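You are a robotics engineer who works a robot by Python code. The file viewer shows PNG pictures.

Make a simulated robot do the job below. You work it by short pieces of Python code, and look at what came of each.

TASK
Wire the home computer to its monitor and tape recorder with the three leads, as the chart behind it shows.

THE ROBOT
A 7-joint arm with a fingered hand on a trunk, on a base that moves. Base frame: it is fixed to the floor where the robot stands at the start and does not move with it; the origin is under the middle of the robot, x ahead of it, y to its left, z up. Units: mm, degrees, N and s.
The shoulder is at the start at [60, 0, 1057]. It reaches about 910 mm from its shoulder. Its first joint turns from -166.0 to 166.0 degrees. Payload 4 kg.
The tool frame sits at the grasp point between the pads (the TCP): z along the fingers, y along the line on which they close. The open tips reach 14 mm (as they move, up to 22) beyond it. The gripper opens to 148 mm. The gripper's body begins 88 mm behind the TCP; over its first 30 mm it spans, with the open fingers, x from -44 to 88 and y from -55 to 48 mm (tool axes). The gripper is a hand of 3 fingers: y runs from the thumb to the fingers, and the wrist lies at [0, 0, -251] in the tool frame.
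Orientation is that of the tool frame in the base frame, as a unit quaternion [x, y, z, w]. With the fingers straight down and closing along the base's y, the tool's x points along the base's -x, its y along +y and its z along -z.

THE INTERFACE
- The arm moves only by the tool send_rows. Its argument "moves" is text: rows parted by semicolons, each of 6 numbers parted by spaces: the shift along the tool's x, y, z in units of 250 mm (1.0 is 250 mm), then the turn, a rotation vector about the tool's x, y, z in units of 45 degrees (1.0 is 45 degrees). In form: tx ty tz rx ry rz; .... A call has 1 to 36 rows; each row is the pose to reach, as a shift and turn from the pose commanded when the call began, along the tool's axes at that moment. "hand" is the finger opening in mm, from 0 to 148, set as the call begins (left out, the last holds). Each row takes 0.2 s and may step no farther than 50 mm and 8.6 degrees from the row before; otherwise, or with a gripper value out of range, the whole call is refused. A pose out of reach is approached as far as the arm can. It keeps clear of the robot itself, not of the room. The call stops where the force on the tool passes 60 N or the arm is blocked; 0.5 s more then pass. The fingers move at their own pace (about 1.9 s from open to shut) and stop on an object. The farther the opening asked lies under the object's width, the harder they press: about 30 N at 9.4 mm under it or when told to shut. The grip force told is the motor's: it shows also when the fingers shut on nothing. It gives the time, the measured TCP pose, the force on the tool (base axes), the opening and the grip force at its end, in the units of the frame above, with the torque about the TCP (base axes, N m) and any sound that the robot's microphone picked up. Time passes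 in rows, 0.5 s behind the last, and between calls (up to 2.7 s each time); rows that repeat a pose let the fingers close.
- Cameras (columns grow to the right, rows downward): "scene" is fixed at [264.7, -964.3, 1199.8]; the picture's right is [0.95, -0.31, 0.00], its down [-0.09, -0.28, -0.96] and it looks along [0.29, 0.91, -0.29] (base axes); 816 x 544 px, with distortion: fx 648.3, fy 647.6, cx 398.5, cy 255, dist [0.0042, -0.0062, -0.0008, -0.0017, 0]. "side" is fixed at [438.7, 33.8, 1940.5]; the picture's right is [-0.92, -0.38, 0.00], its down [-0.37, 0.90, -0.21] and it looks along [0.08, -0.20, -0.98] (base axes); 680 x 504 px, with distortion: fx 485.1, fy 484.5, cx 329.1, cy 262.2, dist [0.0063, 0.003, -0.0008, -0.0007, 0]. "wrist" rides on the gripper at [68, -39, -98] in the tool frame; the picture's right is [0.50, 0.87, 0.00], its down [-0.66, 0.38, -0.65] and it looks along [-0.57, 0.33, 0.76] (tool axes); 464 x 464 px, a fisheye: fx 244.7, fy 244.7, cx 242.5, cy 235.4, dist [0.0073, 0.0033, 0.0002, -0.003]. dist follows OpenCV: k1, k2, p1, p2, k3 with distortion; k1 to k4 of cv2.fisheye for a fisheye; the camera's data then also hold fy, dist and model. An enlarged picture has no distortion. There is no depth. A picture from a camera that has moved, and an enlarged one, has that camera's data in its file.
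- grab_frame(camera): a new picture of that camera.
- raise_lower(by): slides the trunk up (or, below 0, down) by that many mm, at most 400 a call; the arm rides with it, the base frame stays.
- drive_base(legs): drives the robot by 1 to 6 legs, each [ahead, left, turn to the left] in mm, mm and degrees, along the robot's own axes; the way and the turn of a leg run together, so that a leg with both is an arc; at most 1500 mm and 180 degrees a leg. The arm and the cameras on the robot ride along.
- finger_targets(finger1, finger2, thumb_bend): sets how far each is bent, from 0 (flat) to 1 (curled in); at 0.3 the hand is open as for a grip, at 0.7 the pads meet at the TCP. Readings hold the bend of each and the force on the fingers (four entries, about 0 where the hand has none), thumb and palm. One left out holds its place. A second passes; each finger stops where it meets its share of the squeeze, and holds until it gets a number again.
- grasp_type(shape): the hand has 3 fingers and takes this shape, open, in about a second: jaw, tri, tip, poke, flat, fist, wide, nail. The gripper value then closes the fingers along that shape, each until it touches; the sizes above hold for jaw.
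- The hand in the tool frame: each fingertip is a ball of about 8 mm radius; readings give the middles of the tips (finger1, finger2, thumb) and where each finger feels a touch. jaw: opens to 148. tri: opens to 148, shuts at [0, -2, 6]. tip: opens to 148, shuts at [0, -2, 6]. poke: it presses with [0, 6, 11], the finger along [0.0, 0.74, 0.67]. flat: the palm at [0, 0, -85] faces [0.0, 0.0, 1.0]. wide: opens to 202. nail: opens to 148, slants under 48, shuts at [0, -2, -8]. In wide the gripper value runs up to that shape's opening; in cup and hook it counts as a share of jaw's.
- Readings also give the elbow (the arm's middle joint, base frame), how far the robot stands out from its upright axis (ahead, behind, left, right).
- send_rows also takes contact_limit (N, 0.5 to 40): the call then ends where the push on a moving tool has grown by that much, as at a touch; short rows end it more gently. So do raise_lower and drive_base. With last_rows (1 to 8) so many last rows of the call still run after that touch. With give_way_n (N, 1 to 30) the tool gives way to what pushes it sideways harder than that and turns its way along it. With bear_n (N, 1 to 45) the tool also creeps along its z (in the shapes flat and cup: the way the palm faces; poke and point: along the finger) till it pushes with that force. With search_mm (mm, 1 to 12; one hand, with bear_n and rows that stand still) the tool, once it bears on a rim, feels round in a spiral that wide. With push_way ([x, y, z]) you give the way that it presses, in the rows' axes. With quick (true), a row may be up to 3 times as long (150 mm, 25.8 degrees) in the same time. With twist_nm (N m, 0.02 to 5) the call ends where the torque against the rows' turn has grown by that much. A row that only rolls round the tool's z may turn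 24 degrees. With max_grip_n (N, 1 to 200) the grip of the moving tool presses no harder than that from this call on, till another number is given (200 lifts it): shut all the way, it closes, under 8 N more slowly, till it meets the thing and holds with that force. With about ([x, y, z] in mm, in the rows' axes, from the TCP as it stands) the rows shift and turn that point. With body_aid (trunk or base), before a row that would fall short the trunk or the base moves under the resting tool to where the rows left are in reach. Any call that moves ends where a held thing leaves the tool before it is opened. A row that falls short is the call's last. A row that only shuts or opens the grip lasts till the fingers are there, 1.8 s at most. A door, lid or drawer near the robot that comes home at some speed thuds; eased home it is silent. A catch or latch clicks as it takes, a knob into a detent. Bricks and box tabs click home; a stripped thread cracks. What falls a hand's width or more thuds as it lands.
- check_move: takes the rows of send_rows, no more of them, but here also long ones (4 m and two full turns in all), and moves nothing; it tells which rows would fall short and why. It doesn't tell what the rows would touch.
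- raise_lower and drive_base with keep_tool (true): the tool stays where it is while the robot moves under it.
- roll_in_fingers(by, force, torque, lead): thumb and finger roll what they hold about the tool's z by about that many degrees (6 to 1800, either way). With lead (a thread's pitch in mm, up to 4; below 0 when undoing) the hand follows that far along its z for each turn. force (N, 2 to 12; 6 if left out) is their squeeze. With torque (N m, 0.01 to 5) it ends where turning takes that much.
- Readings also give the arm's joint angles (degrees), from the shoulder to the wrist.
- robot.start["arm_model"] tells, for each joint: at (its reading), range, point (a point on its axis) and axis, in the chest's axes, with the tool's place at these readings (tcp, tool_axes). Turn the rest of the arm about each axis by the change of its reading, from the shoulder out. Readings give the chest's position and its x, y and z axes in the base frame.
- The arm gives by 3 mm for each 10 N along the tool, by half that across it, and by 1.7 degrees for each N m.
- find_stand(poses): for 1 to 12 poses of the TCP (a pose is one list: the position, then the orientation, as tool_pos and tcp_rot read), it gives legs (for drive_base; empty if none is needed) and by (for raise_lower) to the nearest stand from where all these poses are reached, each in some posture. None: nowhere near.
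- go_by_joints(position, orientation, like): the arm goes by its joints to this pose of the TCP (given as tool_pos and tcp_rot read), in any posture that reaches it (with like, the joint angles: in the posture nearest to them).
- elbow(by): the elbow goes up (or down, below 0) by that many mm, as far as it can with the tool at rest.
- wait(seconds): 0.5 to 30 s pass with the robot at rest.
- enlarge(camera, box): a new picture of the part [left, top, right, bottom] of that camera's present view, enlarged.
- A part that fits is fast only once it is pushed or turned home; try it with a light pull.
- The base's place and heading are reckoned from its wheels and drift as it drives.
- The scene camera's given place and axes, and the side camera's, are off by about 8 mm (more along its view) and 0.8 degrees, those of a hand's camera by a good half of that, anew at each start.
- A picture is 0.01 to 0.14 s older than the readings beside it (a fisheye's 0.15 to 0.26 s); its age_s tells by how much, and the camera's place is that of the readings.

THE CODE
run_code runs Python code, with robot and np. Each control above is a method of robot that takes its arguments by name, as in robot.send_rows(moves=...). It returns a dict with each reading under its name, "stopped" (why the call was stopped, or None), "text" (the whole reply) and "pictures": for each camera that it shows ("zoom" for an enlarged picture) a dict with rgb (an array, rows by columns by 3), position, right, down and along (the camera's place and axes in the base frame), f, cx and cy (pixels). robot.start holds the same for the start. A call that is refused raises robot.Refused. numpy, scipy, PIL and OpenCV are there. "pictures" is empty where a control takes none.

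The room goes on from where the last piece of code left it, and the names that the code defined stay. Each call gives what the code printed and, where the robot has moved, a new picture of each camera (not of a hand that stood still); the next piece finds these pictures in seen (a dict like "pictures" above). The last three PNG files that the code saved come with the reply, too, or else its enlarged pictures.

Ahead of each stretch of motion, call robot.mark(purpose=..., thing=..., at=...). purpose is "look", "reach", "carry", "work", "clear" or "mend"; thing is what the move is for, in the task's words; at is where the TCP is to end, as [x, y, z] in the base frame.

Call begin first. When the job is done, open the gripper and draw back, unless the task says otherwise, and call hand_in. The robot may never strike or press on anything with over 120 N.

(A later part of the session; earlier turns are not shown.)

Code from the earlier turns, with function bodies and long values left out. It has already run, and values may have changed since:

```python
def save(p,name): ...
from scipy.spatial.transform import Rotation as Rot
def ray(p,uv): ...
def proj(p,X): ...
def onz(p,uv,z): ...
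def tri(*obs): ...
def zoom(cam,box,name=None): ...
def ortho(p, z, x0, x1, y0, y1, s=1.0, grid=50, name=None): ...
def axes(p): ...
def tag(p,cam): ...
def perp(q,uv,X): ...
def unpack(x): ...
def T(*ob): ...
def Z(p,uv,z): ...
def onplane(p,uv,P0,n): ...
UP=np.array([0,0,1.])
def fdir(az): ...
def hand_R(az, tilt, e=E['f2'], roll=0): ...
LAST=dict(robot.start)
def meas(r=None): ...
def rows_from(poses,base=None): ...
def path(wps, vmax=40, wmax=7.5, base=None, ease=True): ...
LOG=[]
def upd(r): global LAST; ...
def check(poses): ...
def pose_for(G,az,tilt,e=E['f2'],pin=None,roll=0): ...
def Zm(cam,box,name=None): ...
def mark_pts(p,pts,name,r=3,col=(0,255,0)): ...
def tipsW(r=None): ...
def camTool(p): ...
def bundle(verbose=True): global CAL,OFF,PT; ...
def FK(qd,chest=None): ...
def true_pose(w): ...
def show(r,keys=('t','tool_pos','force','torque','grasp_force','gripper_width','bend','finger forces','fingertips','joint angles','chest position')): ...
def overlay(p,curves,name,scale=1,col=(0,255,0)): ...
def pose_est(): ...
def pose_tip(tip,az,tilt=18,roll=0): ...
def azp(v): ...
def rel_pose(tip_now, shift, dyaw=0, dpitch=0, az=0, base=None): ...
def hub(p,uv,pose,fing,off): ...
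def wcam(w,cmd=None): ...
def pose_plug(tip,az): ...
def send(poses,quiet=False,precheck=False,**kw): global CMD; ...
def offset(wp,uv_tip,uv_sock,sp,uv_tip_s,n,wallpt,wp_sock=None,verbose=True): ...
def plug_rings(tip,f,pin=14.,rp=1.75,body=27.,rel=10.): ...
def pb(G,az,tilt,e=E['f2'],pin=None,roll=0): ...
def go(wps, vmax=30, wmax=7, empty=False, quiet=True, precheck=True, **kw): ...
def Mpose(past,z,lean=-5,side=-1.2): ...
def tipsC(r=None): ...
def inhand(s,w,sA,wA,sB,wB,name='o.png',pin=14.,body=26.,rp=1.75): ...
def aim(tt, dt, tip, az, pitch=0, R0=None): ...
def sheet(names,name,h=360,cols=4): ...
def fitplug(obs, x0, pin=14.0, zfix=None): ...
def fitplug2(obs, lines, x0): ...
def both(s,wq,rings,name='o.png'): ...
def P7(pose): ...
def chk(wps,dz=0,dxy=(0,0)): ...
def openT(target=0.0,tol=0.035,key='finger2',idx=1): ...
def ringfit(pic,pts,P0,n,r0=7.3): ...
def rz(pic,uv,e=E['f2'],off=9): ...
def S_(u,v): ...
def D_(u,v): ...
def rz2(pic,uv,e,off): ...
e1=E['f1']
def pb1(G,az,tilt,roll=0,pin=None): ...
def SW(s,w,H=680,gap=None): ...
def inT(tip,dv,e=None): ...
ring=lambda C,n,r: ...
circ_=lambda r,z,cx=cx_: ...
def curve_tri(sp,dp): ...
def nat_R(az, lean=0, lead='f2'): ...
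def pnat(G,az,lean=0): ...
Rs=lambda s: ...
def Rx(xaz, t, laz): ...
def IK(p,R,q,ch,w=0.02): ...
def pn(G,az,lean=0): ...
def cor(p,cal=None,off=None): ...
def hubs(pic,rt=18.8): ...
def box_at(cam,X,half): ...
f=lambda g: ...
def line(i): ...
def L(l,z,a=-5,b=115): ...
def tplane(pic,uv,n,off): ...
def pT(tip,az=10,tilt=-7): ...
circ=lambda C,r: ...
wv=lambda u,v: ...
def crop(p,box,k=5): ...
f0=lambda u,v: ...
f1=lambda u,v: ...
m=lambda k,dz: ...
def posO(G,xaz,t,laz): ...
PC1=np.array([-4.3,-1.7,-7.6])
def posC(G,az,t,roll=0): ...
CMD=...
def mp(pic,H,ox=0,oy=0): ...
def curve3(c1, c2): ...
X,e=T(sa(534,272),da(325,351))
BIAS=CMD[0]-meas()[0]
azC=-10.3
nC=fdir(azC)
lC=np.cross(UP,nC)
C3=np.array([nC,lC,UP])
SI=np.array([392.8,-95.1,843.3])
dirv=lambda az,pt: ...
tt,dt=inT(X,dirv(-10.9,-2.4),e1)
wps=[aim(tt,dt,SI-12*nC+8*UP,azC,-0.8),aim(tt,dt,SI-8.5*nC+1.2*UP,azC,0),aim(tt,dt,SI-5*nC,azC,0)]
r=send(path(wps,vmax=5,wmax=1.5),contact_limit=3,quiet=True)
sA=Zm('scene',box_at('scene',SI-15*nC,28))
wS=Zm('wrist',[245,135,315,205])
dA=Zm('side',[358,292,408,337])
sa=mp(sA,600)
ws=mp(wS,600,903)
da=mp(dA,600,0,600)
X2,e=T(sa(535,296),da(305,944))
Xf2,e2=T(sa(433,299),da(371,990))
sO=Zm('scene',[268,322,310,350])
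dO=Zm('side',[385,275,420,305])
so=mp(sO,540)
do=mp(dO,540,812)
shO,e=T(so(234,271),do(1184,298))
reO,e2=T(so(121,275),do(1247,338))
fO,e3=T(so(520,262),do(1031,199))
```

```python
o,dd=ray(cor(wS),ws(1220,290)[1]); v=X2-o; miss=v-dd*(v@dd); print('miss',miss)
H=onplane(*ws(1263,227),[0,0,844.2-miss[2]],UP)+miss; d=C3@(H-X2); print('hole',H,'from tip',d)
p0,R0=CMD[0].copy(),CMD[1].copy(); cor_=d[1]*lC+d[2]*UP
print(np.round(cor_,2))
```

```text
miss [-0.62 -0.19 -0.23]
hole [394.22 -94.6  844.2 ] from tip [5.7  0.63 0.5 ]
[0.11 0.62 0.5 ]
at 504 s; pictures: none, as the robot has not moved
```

```python
cor_=0.5*lC+0.5*UP
robot.mark(purpose='work',thing='blue lead plug into computer TAPE IN',at=list(map(float,p0+cor_+14.5*nC-BIAS)))
ps=[(p0+cor_+k*nC,R0) for k in (1.5,3.2,4.6,5.8,7,8.3,9.7,11.2,12.8,14.5)]
r=send(ps,contact_limit=3.5,quiet=True); line(len(LOG)-1); show(r); print(C3@(CMD[0]-p0))
bsI=box_at('scene',SI-15*nC,28)
sA=Zm('scene',bsI); wS=Zm('wrist',[245,135,315,205]); dA=Zm('side',[358,292,408,337]); sheet(['sA','wS','dA'],'o.png',h=600,cols=2)
```

```text
t 507.0 | tool_pos [360.1, -87.6, 844.4] | force [2.4, -1.5, -0.7] | torque [-0.01, -0.01, -0.01] | grasp_force 8.2 | gripper_width 3.1 | bend [0.76, 0.73, 0.62] | finger forces [6.9, 6.7, 0.0, 0.0, 6.3, 0.0] | fingertips [[5.2, 3.0, -9.6], [-8.5, 6.3, -7.7], [0.4, -10.7, -8.2]] | joint angles [-22.1, 53.5, -25.5, 131.0, 0.1, -41.2, 90.6] | chest position [-181.1, -34.7, 1157.2]
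    touch: [[0.1, 0.8, -4.8], [-5.9, 0.4, -2.6], [-2.1, -4.7, -3.2]]
    stopped in row 10: the force on the tool changed by as much as was asked; the commanded pose now lies on the row's line, as far along as the tool got
296 507.0 p [360.1 -87.6 844.4] az -128.6 tilt -20.6 F [2.4, -1.5, -0.7] b [0.76, 0.73, 0.62] ff [6.9, 6.7, 0.0, 0.0, 6.3, 0.0] tips [[357.9, -87.0, 855.5], [349.4, -94.7, 847.0], [353.8, -76.0, 846.9]] nail stopped in row 10: the force o 
t 507.0 | tool_pos [360.1, -87.6, 844.4] | force [2.4, -1.5, -0.7] | torque [-0.01, -0.01, -0.01] | grasp_force 8.2 | gripper_width 3.1 | bend [0.76, 0.73, 0.62] | finger forces [6.9, 6.7, 0.0, 0.0, 6.3, 0.0] | fingertips [[5.2, 3.0, -9.6], [-8.5, 6.3, -7.7], [0.4, -10.7, -8.2]] | joint angles [-22.1, 53.5, -25.5, 131.0, 0.1, -41.2, 90.6] | chest position [-181.1, -34.7, 1157.2]
    touch: [[0.1, 0.8, -4.8], [-5.9, 0.4, -2.6], [-2.1, -4.7, -3.2]]
    stopped in row 10: the force on the tool changed by as much as was asked; the commanded pose now lies on the row's line, as far along as the tool got
[11.64  0.5   0.5 ]
at 507 s; pictures: scene, wrist, side, o.png
```

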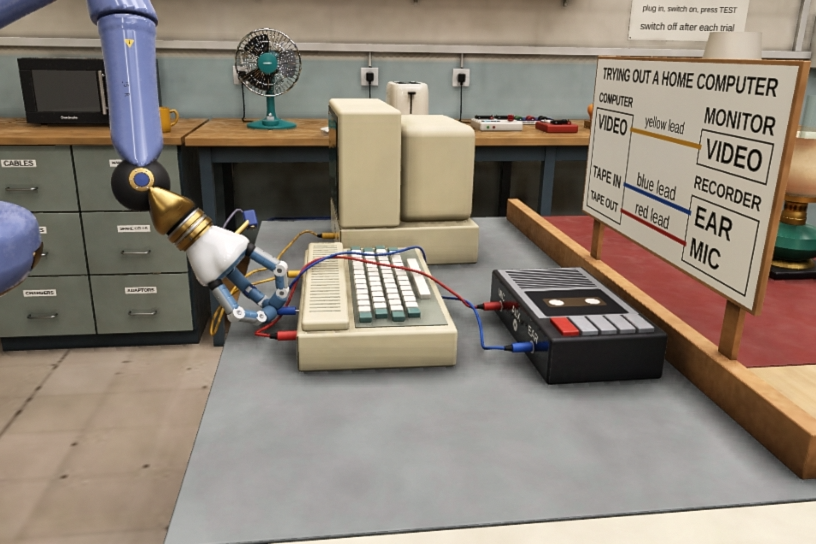

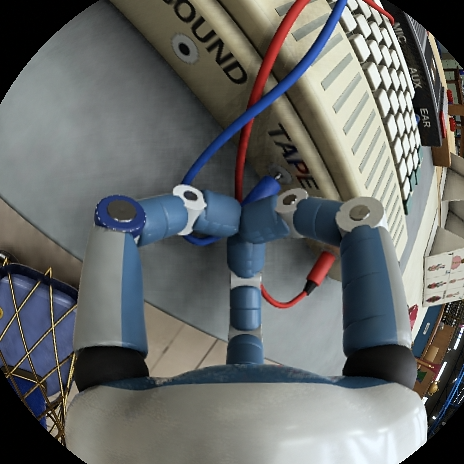

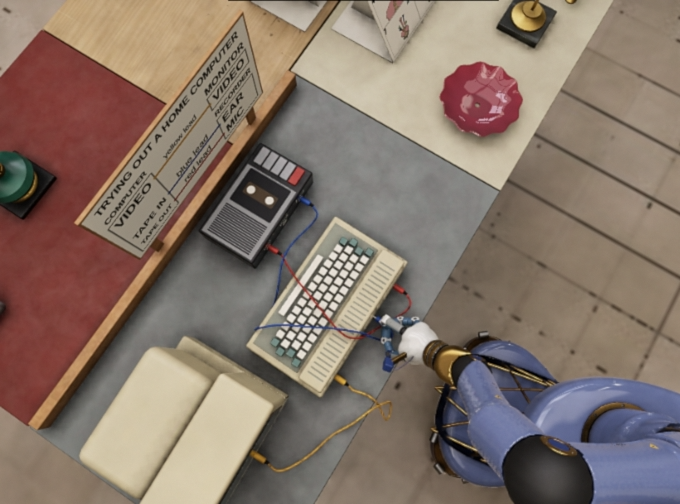

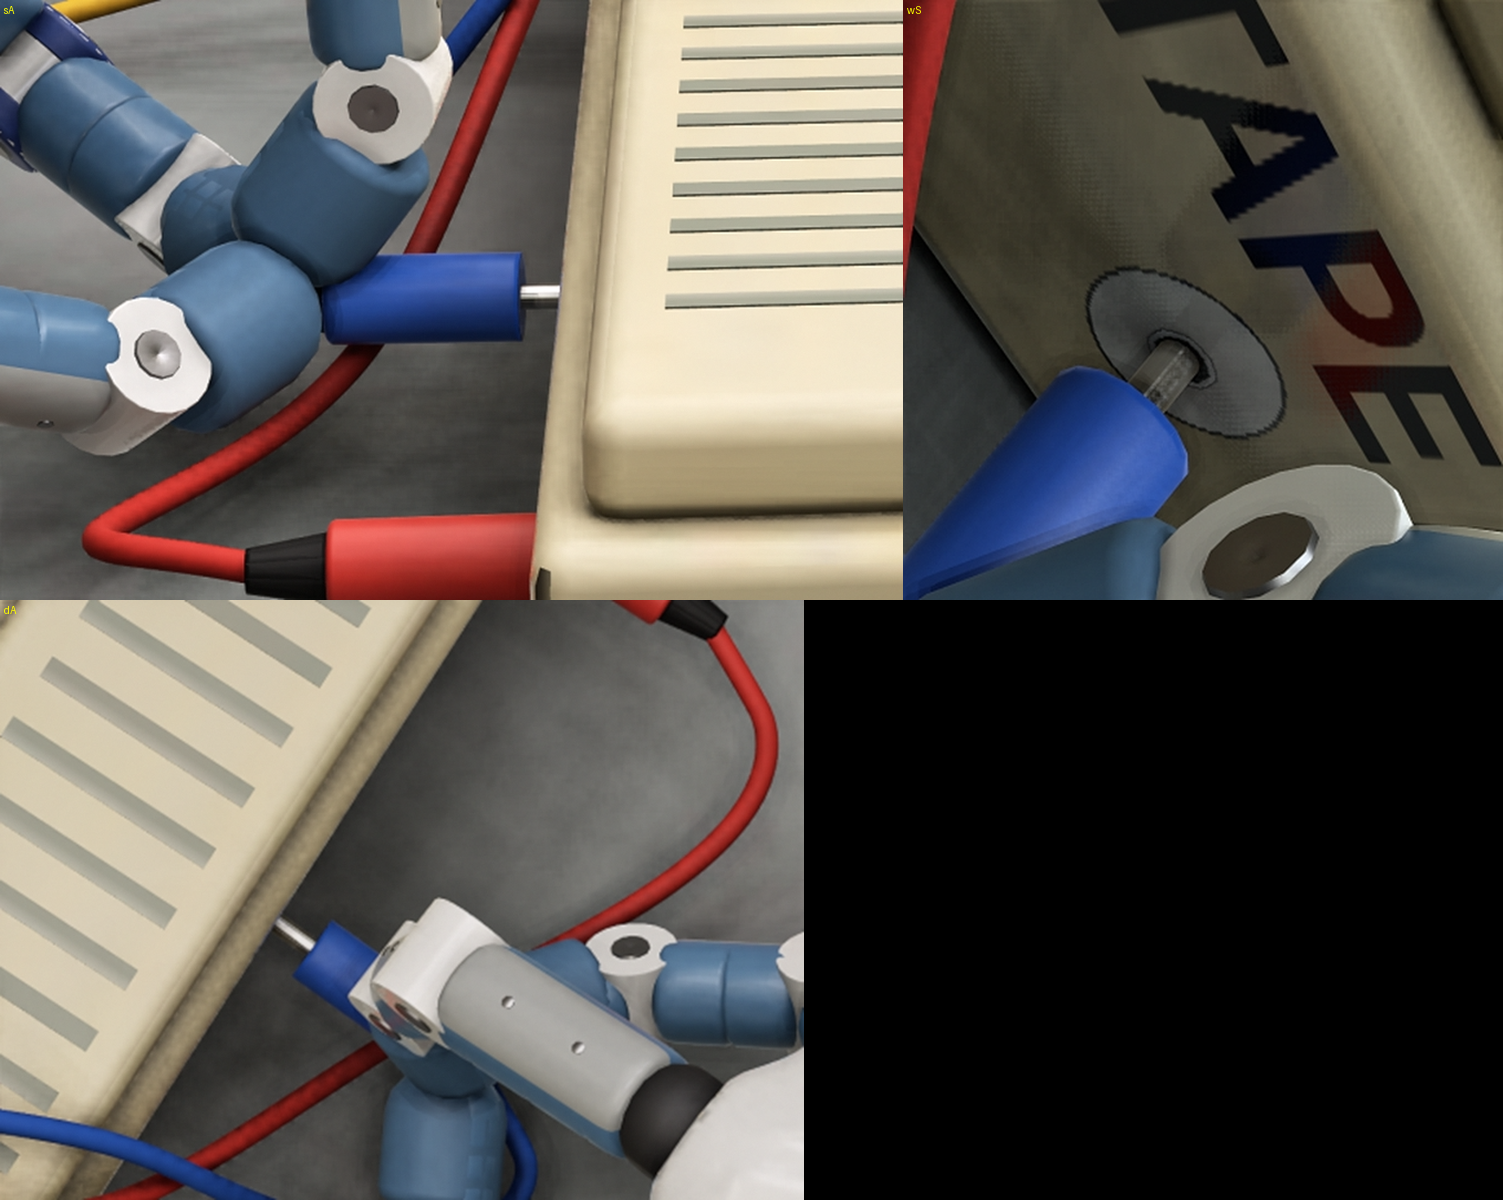

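```python
p0,R0=CMD[0].copy(),CMD[1].copy(); cor_=-0.45*lC-0.3*UP
robot.mark(purpose='work',thing='blue lead plug: press home in computer TAPE IN',at=list(map(float,p0+cor_+12.5*nC-BIAS)))
ps=[(p0+cor_+k*nC,R0) for k in (1.2,3,4.8,6.6,8.2,9.6,10.8,11.8,12.6)]
r=send(ps,contact_limit=14,quiet=True); line(len(LOG)-1); show(r); print(C3@(CMD[0]-p0), C3@np.array(r['force']))
sA=Zm('scene',bsI); wS=Zm('wrist',[235,145,305,215]); dA=Zm('side',[358,292,408,337]); sheet(['sA','wS','dA'],'o.png',h=600,cols=2)
```

```text
297 509.0 p [366.9 -91.8 844.5] az -128.7 tilt -20.5 F [-7.7, 1.9, 0.0] b [0.76, 0.73, 0.62] ff [8.4, 9.2, 0.0, 0.1, 9.4, 0.0] tips [[362.6, -92.1, 856.0], [356.2, -98.9, 847.1], [360.6, -80.2, 847.1]] nail  
t 509.0 | tool_pos [366.9, -91.8, 844.5] | force [-7.7, 1.9, 0.0] | torque [0.01, -0.02, 0.01] | grasp_force 7.9 | gripper_width 3.1 | bend [0.76, 0.73, 0.62] | finger forces [8.4, 9.2, 0.0, 0.1, 9.4, 0.0] | fingertips [[3.6, 3.7, -11.2], [-8.5, 6.3, -7.7], [0.4, -10.7, -8.2]] | joint angles [-21.2, 53.7, -25.3, 129.2, -0.6, -39.6, 90.5] | chest position [-181.8, -35.3, 1157.1]
    touch: [[-0.4, -1.1, -5.0], [-6.0, 1.0, -1.7], [-2.8, -4.4, -2.5]]
[12.6  -0.45 -0.3 ] [-7.92  0.49  0.  ]
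at 509 s; pictures: scene, wrist, side, o.png
```

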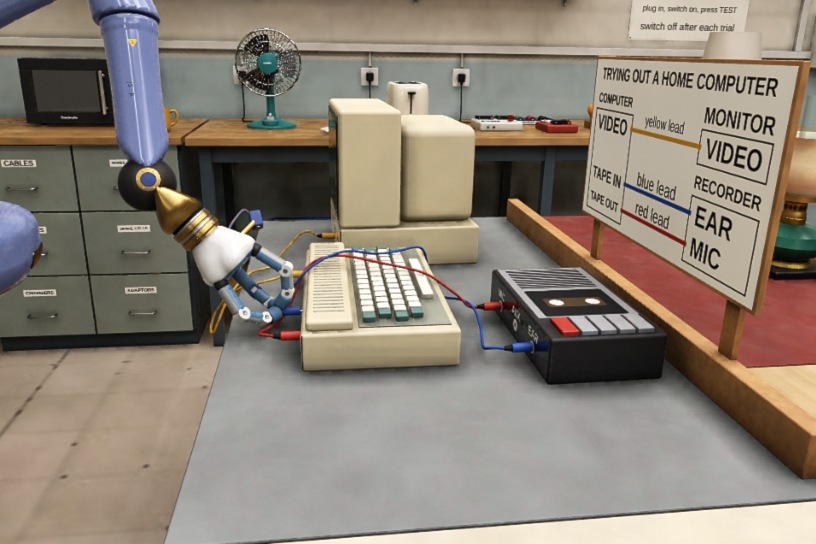

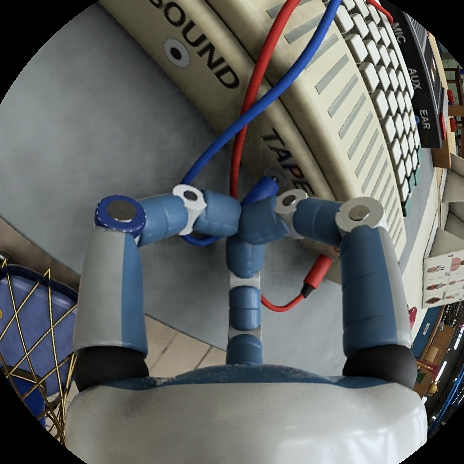

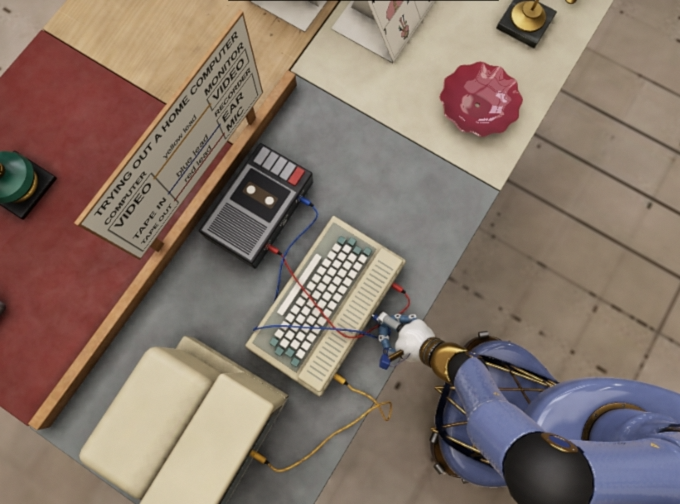

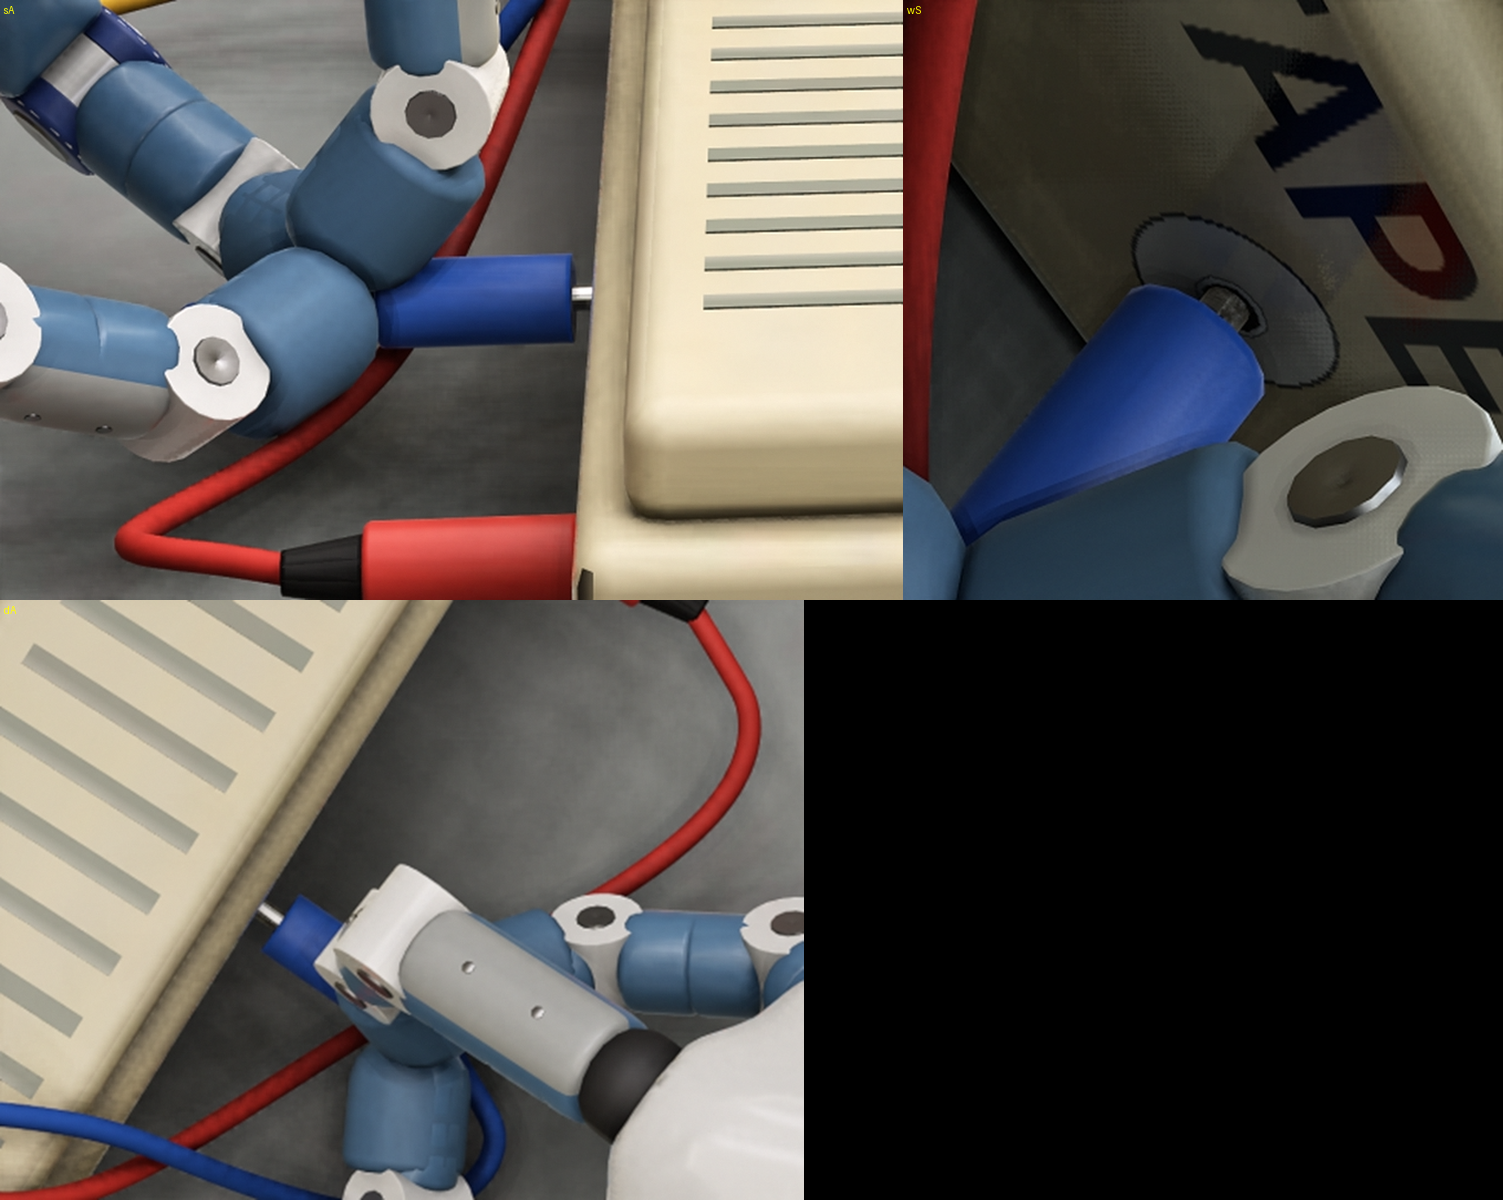

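```python
p0,R0=CMD[0].copy(),CMD[1].copy(); Pv=p0+R0@tt-9*nC   # the socket's mouth, in commanded terms
def wig(a,l,z,yaw,pit=0):
    Rr=Rot.from_rotvec(np.radians(yaw)*UP).as_matrix()@Rot.from_rotvec(-np.radians(pit)*lC).as_matrix()
    return Pv+Rr@(p0-Pv)+a*nC+l*lC+z*UP,Rr@R0
ps=[wig(*v) for v in [(0.3,0.5,0,0.7,0),(0.6,0.7,0,1.5,-0.5),(0.9,0.7,0,2.3,-1.0),(1.2,0.7,0,3.0,-0.3),(1.5,0.7,0,2.8,0.8),(1.8,0.7,0,1.8,1.2),(2.1,0.7,0,0.8,0.6),(2.4,0.7,0,0.8,-0.4),(2.7,0.7,0,1.6,-0.3)]]
robot.mark(purpose='work',thing='blue lead plug: press home in computer TAPE IN',at=list(map(float,ps[-1][0]-BIAS)))
r=send(ps,contact_limit=12,quiet=True); line(len(LOG)-1); show(r); print(C3@np.array(r['force']))
sA=Zm('scene',bsI); wS=Zm('wrist',[235,145,305,215]); dA=Zm('side',[358,292,408,337]); wO=Zm('wrist',[290,230,360,300]); sheet(['sA','wS','dA','wO'],'o.png',h=600,cols=2)
```

```text
298 511.3 p [371.7 -91.9 844.7] az -127.3 tilt -20.3 F [-5.5, 0.0, 0.0] b [0.76, 0.73, 0.62] ff [8.8, 9.5, 0.0, 0.0, 9.2, 0.0] tips [[367.4, -92.3, 856.3], [361.2, -99.2, 847.4], [365.1, -80.4, 847.3]] nail  
t 511.3 | tool_pos [371.7, -91.9, 844.7] | force [-5.5, 0.0, 0.0] | torque [0.03, -0.02, -0.02] | grasp_force 8.3 | gripper_width 3.1 | bend [0.76, 0.73, 0.62] | finger forces [8.8, 9.5, 0.0, 0.0, 9.2, 0.0] | fingertips [[3.6, 3.7, -11.2], [-8.5, 6.3, -7.7], [0.4, -10.7, -8.2]] | joint angles [-19.8, 53.4, -24.8, 128.7, -2.6, -39.7, 89.9] | chest position [-181.7, -35.4, 1157.1]
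    touch: [[0.3, -1.3, -5.2], [-5.7, 1.0, -1.5], [-2.4, -5.1, -3.3]]
[-5.41 -0.98  0.  ]
at 511 s; pictures: scene, wrist, side, o.png
```

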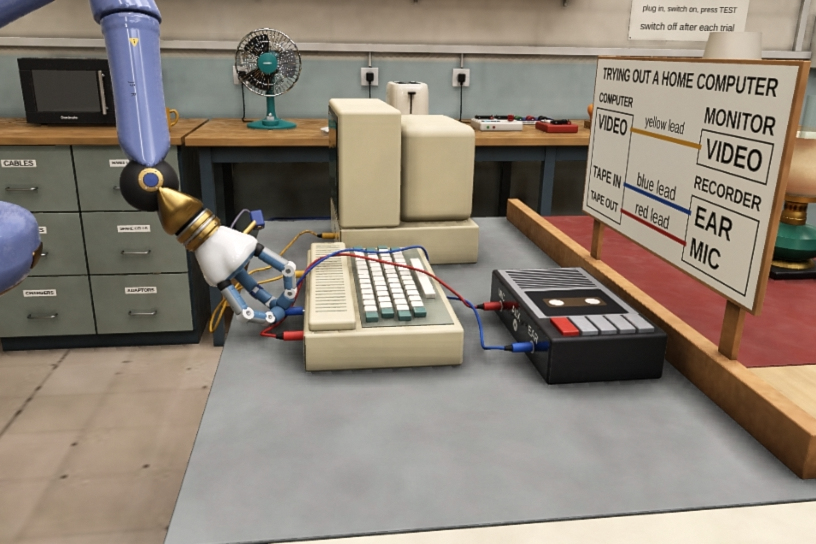

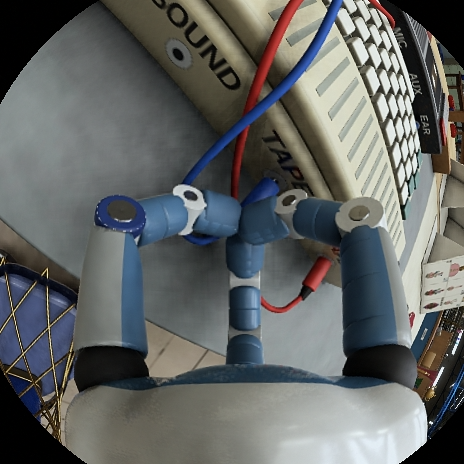

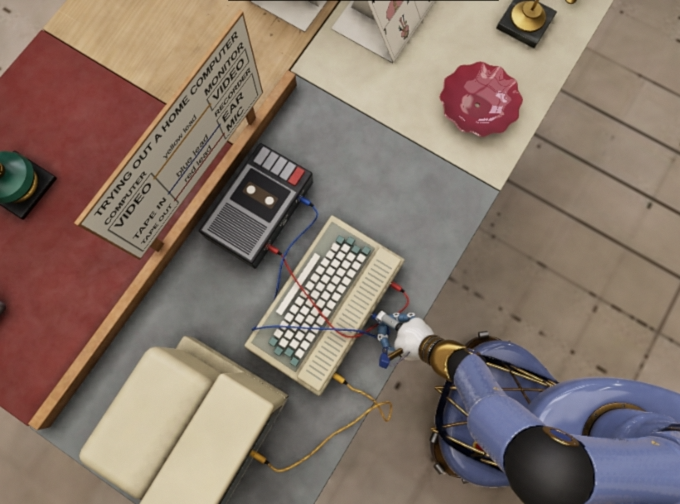

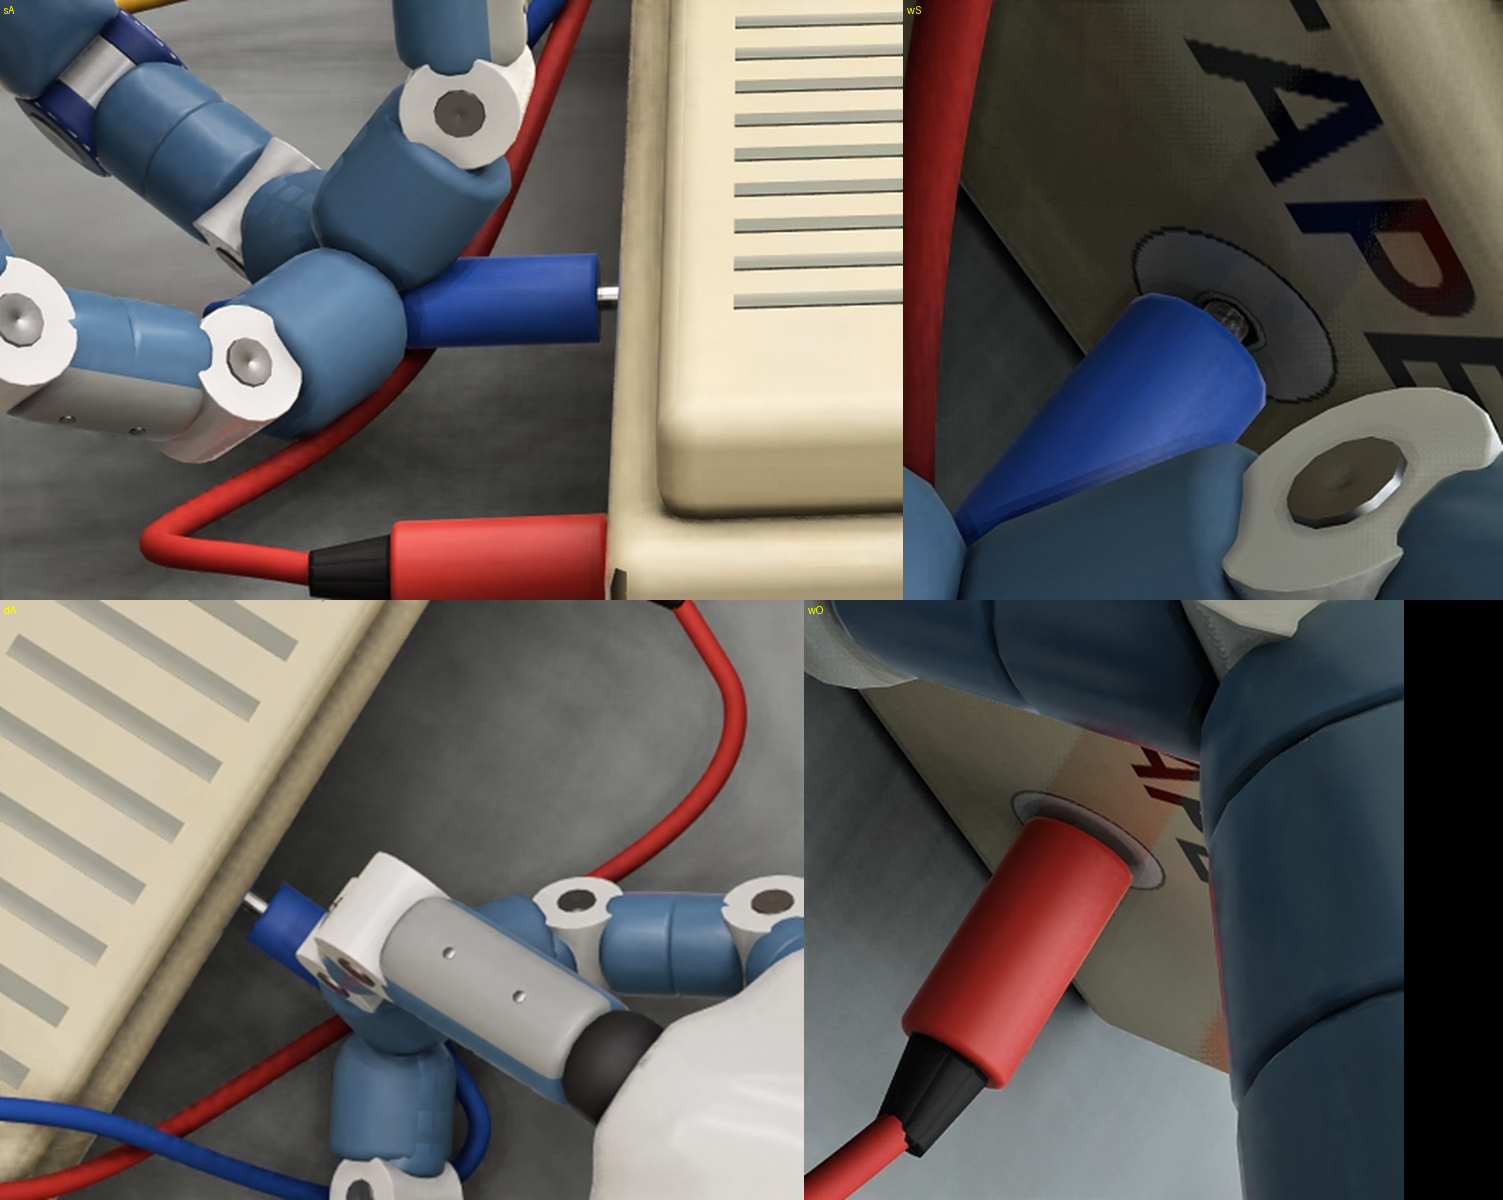

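```python
sa=mp(sA,600); da=mp(dA,600,0,600)
Fc,e=T(sa(599,297),da(268,909)); print('face',Fc,e)
w1=Z(*da(428,602),872); w2=Z(*da(75,1165),872); azW=azp(w1-w2)[0]+90; print('normal (camera frame)',azW,'gap to edge',(w1-Fc)@fdir(azW))
azC=azW+1.0; nC=fdir(azC); lC=np.cross(UP,nC); C3=np.array([nC,lC,UP])
p,R=meas(); print('model face',p+R@tt-14*(R@dt),CMD[0]-p)
Gc=CMD[0]-BIAS+CMD[1]@PC1; print('pinch rel face',C3@(Gc-Fc)); az0,t0=azp(CMD[1]@e1); print(az0,t0)
ps=[posC(Gc+a*nC+z*UP,az0+k*(azC-az0),t0+dt_) for a,z,k,dt_ in [(-3,0,0,0),(-6,0.5,0,0),(-10,3,0.1,0),(-13,9,0.35,-0.7),(-15,16,0.65,-1.5),(-16,22,0.9,-2.2),(-16.5,24,1,-2.5)]]
robot.mark(purpose='reach',thing='blue lead plug in computer TAPE IN (grip anew, with one finger holding the computer)',at=list(map(float,ps[-1][0]-BIAS)))
r=send(ps,hand=20,max_grip_n=30,quiet=True); line(len(LOG)-1)
sA=Zm('scene',box_at('scene',Fc-10*nC+20*UP,45)); wS=Zm('wrist',[180,100,340,260]); sheet(['sA','wS'],'o.png',h=600)
```

```text
face [396.6 -97.3 844. ] [0.2 0.2]
normal (camera frame) -10.64 gap to edge 4.577491364280039
model face [397.54 -95.91 844.01] [10.26  4.98  4.29]
pinch rel face [-30.9   1.5   2.3]
-14.72 43.73
299 513.5 p [359.7 -87.8 869.8] az -123.2 tilt -19.2 F [0.5, -0.6, -0.2] b [0.7, 0.7, 0.58] ff [0.0, 0.0, 0.0, 0.1, 0.0, 0.0] tips [[368.2, -89.0, 888.3], [345.0, -101.2, 869.6], [350.6, -70.7, 869.6]] nail
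at 514 s; pictures: scene, wrist, side, o.png
```

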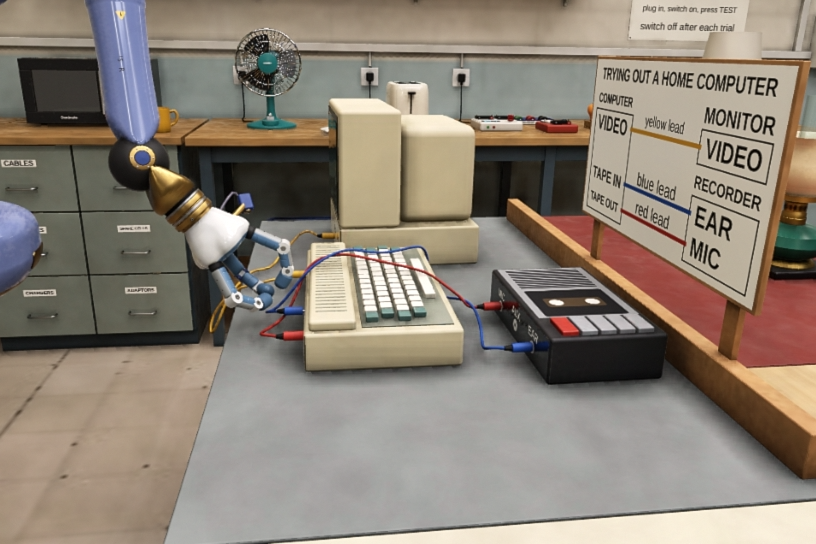

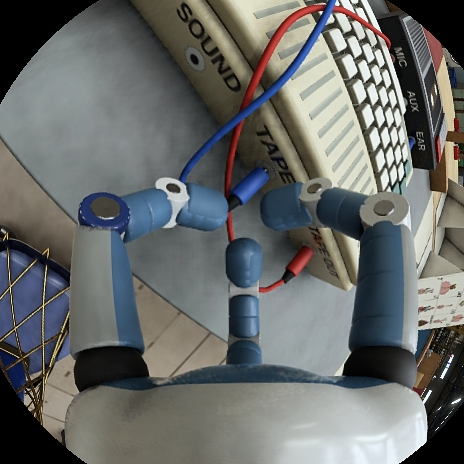

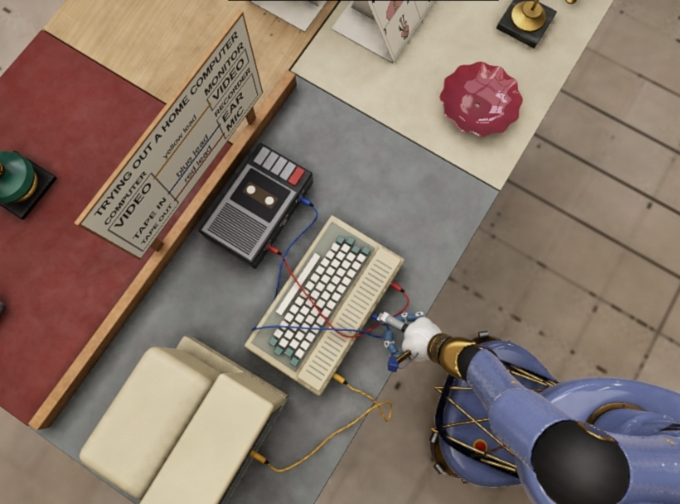

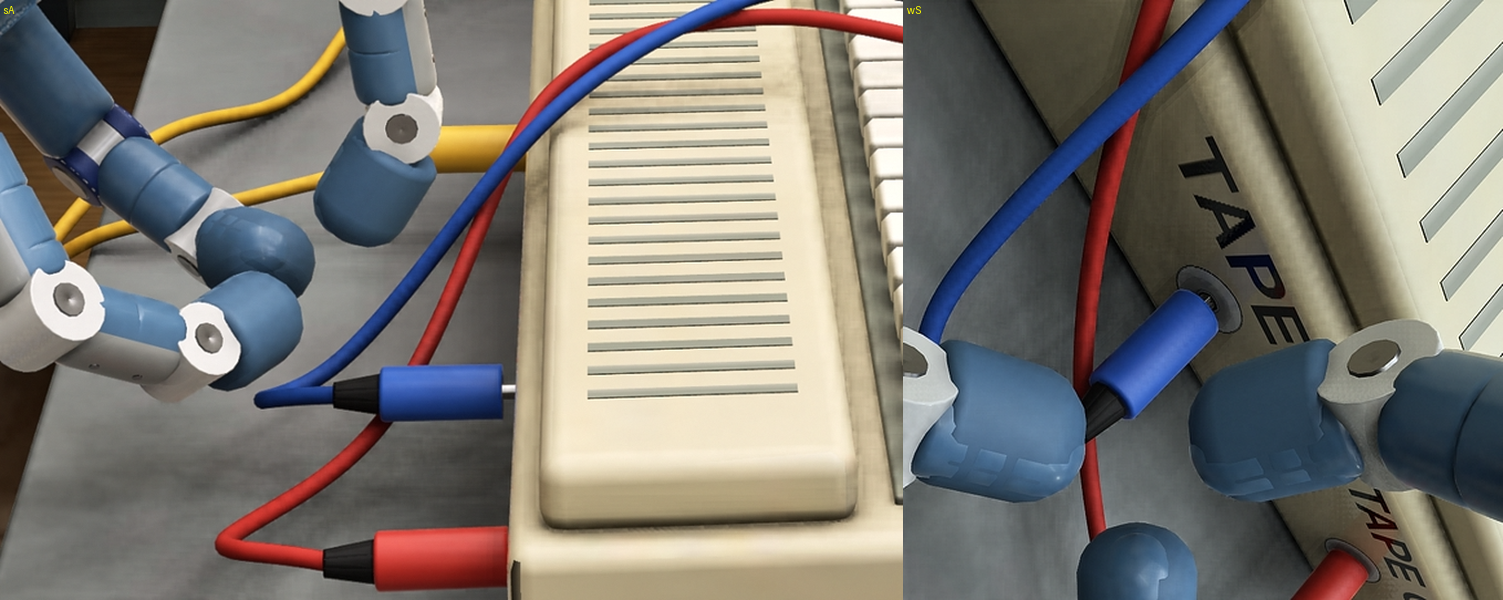

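```python
for i in range(5):
    r=upd(robot.finger_targets(finger1=0.26,finger2=0.62,thumb_bend=0.62)); print(r['t'],r['bend'],r['fingertips'],r['finger forces'][:2],r['force'])
    ft=np.array(r['fingertips'])
    if r['bend'][0]<0.29 and ft[1,2]>3 and ft[2,2]>3: break
print(np.round((tipsW()-Fc)@C3.T,1),CMD[0]-meas()[0])
sA=Zm('scene',box_at('scene',Fc+0*nC+25*UP,55)); wS=Zm('wrist',[160,100,380,320]); dA=Zm('side',[345,280,425,360]); sheet(['sA','wS','dA'],'o.png',h=600,cols=2)
```

```text
514.8 [0.42, 0.62, 0.62] [[52.0, 30.0, 4.9], [-19.0, 10.6, 5.3], [-0.2, -20.9, 4.0]] [0.0, 0.0] [0.6, 0.2, 0.3]
515.8 [0.28, 0.62, 0.62] [[74.1, 42.9, 4.5], [-19.0, 10.8, 6.1], [0.3, -23.0, 6.1]] [0.0, 0.0] [0.8, -0.4, -0.2]
[[ 29.4   3.3  78.6]
 [-42.2 -15.5  13.6]
 [-42.3  23.5  13.5]] [5.87 4.1  3.11]
at 516 s; pictures: scene, wrist, side, o.png
```

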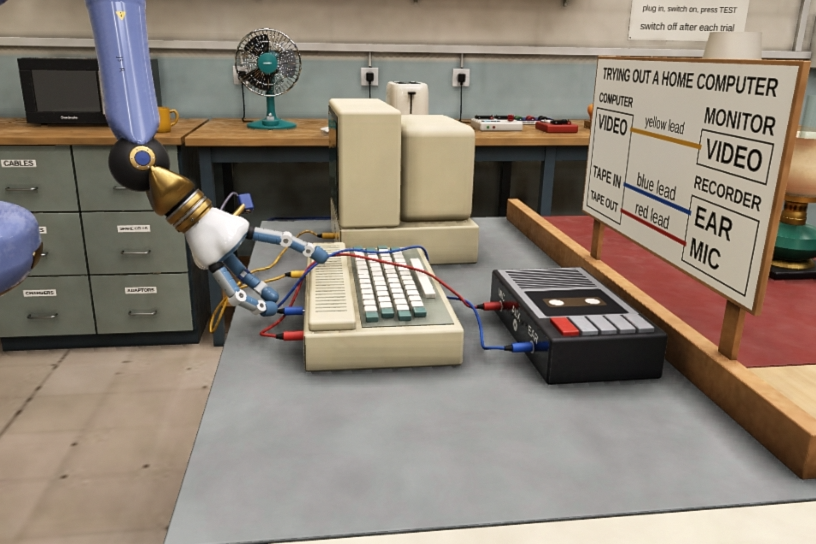

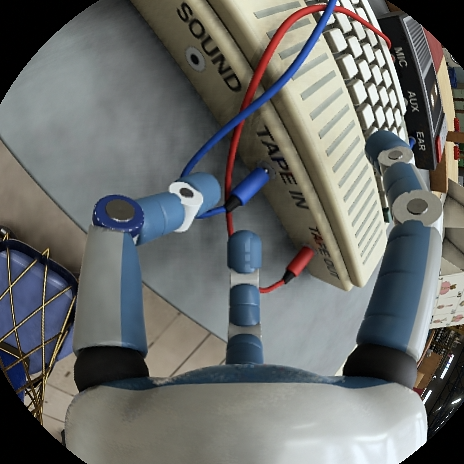

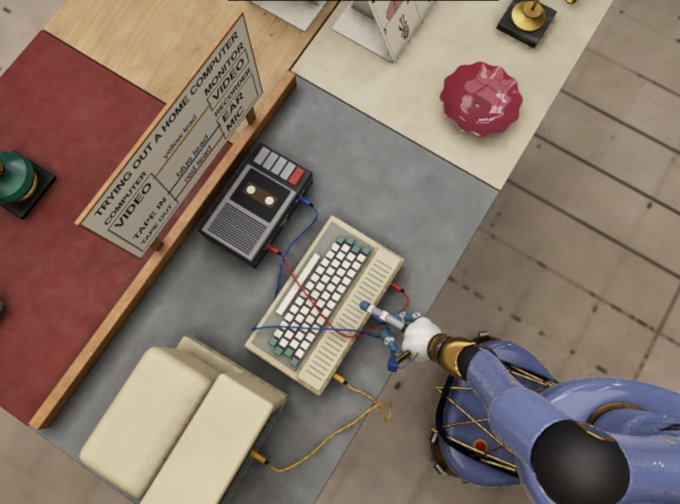

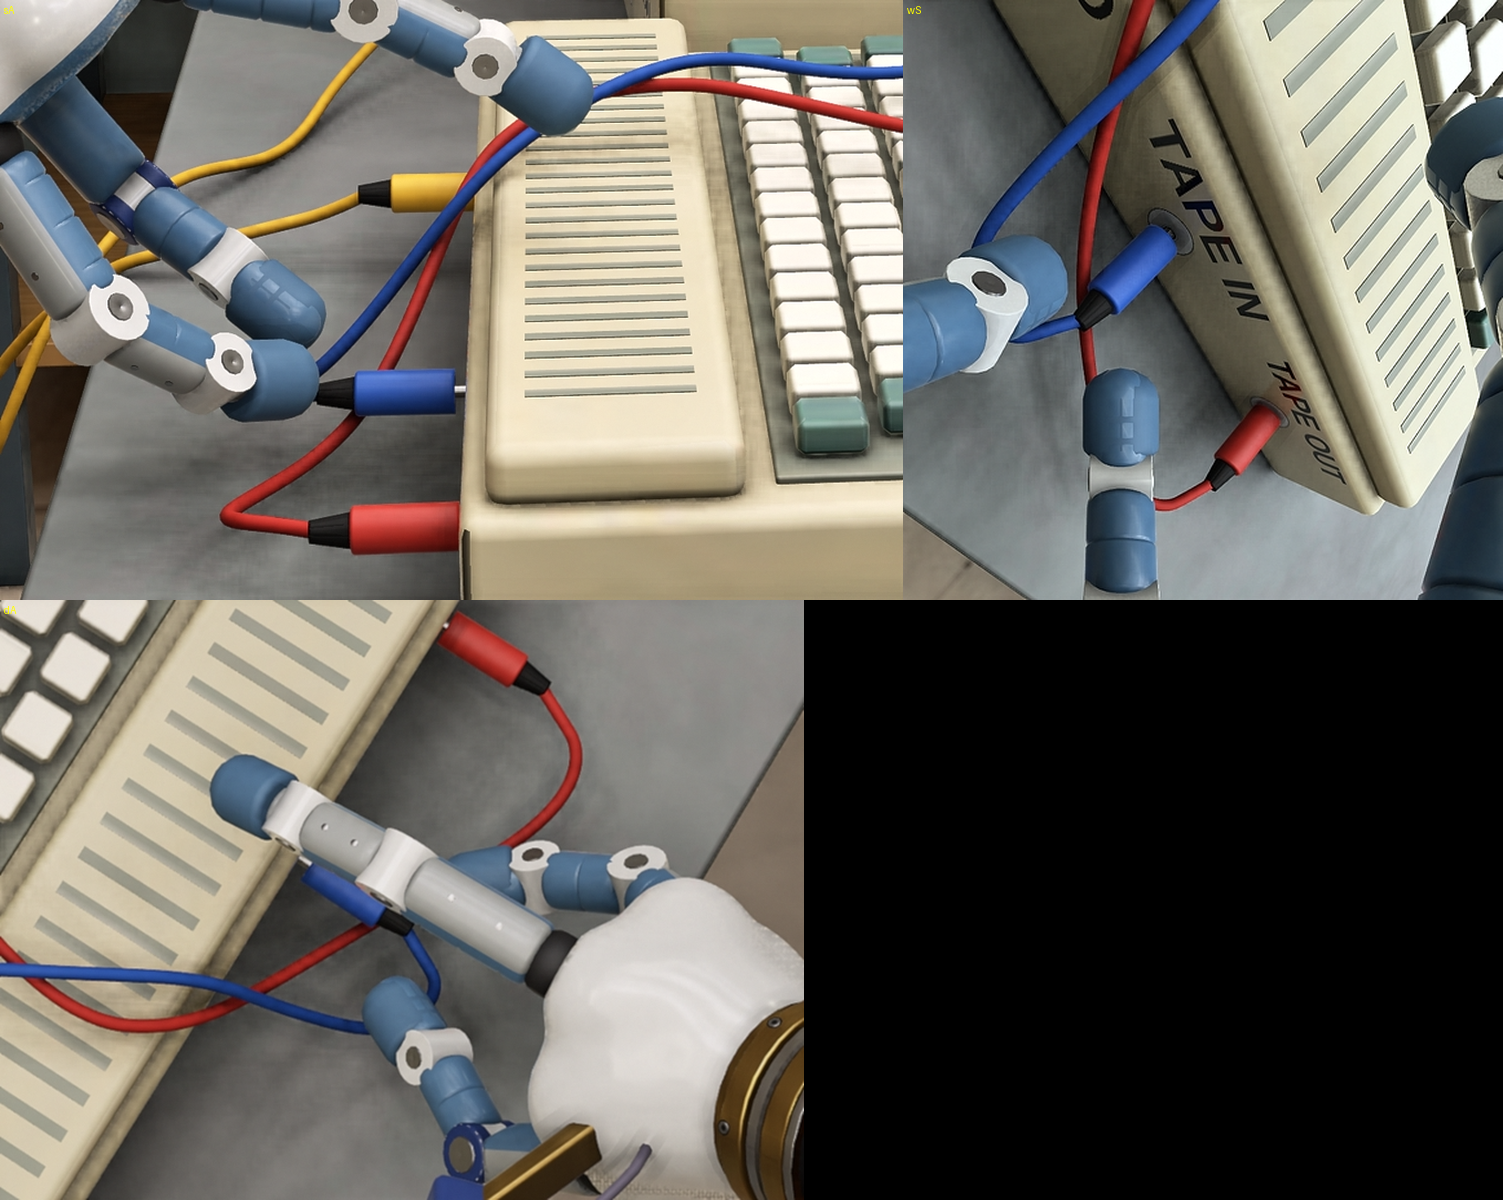

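```python
sa=mp(sA,600); ws=mp(wS,600,903); da=mp(dA,600,0,600)
re_,e=T(sa(318,394),da(410,928)); sh_,e2=T(sa(356,393),da(384,913)); print('relief end',C3@(re_-Fc),e,'shoulder',C3@(sh_-Fc),e2)
tT,e=T(sa(555,88),da(243,787)); tth,e2=T(sa(286,309),da(396,1006)); print('T',C3@(tT-Fc),e,'thumb',C3@(tth-Fc),e2)
ft=np.array(LAST['fingertips']); print('by command',np.round((ft@CMD[1].T+CMD[0]-BIAS-Fc)@C3.T,1))
pm,_=meas(); o=CMD[0]-BIAS-pm
print('wrist: relief end',C3@(Z(*ws(1085,322),844-o[2])+o-Fc),'face',C3@(Z(*ws(1163,238),844-o[2])+o-Fc))
print('ridge top',T(sa(527,394),da(0,600))[0] if False else '', azp(CMD[1]@e1),azC)
```

```text
relief end [-35.35   0.89   0.1 ] [0.1 0.1] shoulder [-26.06   1.15   0.  ] [0.3 0.3]
T [28.05  2.64 82.1 ] [0.4 0.4] thumb [-43.5   24.97  14.9 ] [0.7 0.7]
by command [[ 28.4   2.1  76.7]
 [-43.2 -16.7  11.7]
 [-43.4  22.2  11.6]]
wrist: relief end [-34.27  -0.88   0.  ] face [-0.52 -0.12  0.  ]
ridge top  (np.float64(-9.64), np.float64(41.23)) -9.64
at 516 s; pictures: none, as the robot has not moved
```

```python
PSH1=np.array([-4.59,-2.65,6.])
def ph(G,t,az=None): return pb(G,azC if az is None else az,t,e=e1,pin=PSH1)
GB=Fc-34.0*nC-0.6*lC-3.2*UP
A=ph(GB+8.5*nC+7.5*UP,31.0); Bp=ph(GB,24.8)
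for W in (A,Bp): print(np.round((np.array([[74.1,42.9,4.0],ft[1],ft[2]])@W[1].T+W[0]-BIAS-Fc)@C3.T,1).tolist())
robot.mark(purpose='reach',thing='blue lead plug in computer TAPE IN (pinch behind its body, hold the computer)',at=list(map(float,Bp[0]-BIAS)))
pa=path([A],vmax=5,wmax=2.6,ease=False)+path([Bp],vmax=2.6,wmax=1.4,base=A)
r=send(pa,contact_limit=17,quiet=True); line(len(LOG)-1); print(C3@np.array(r['force']),r['torque'])
print(np.round((tipsW()-Fc)@C3.T,1),CMD[0]-meas()[0])
bsI=box_at('scene',Fc-15*nC+5*UP,32)
sA=Zm('scene',bsI); wS=Zm('wrist',[180,130,320,270]); dA=Zm('side',[352,290,412,345]); sheet(['sA','wS','dA'],'o.png',h=600,cols=2)
```

```text
[[51.4, -0.7, 52.8], [-30.4, -19.5, 1.3], [-30.5, 19.5, 1.2]]
[[47.7, -0.7, 36.8], [-39.2, -19.5, -5.7], [-39.4, 19.5, -5.8]]
302 518.5 p [367.7 -92.5 855.2] az -127.0 tilt -12.6 F [1.3, -0.5, 9.3] b [0.23, 0.62, 0.62] ff [9.4, 0.0, 0.0, 0.0, 0.0, 0.1] tips [[448.5, -105.7, 892.0], [357.0, -111.8, 844.9], [363.7, -71.5, 844.8]] fingers  
[ 1.37 -0.28  9.3 ] [-0.12, -0.73, -0.04]
[[ 52.6   0.4  48. ]
 [-36.6 -20.9   0.9]
 [-36.7  19.9   0.8]] [ 4.64  5.04 -1.73]
at 518 s; pictures: scene, wrist, side, o.png
```

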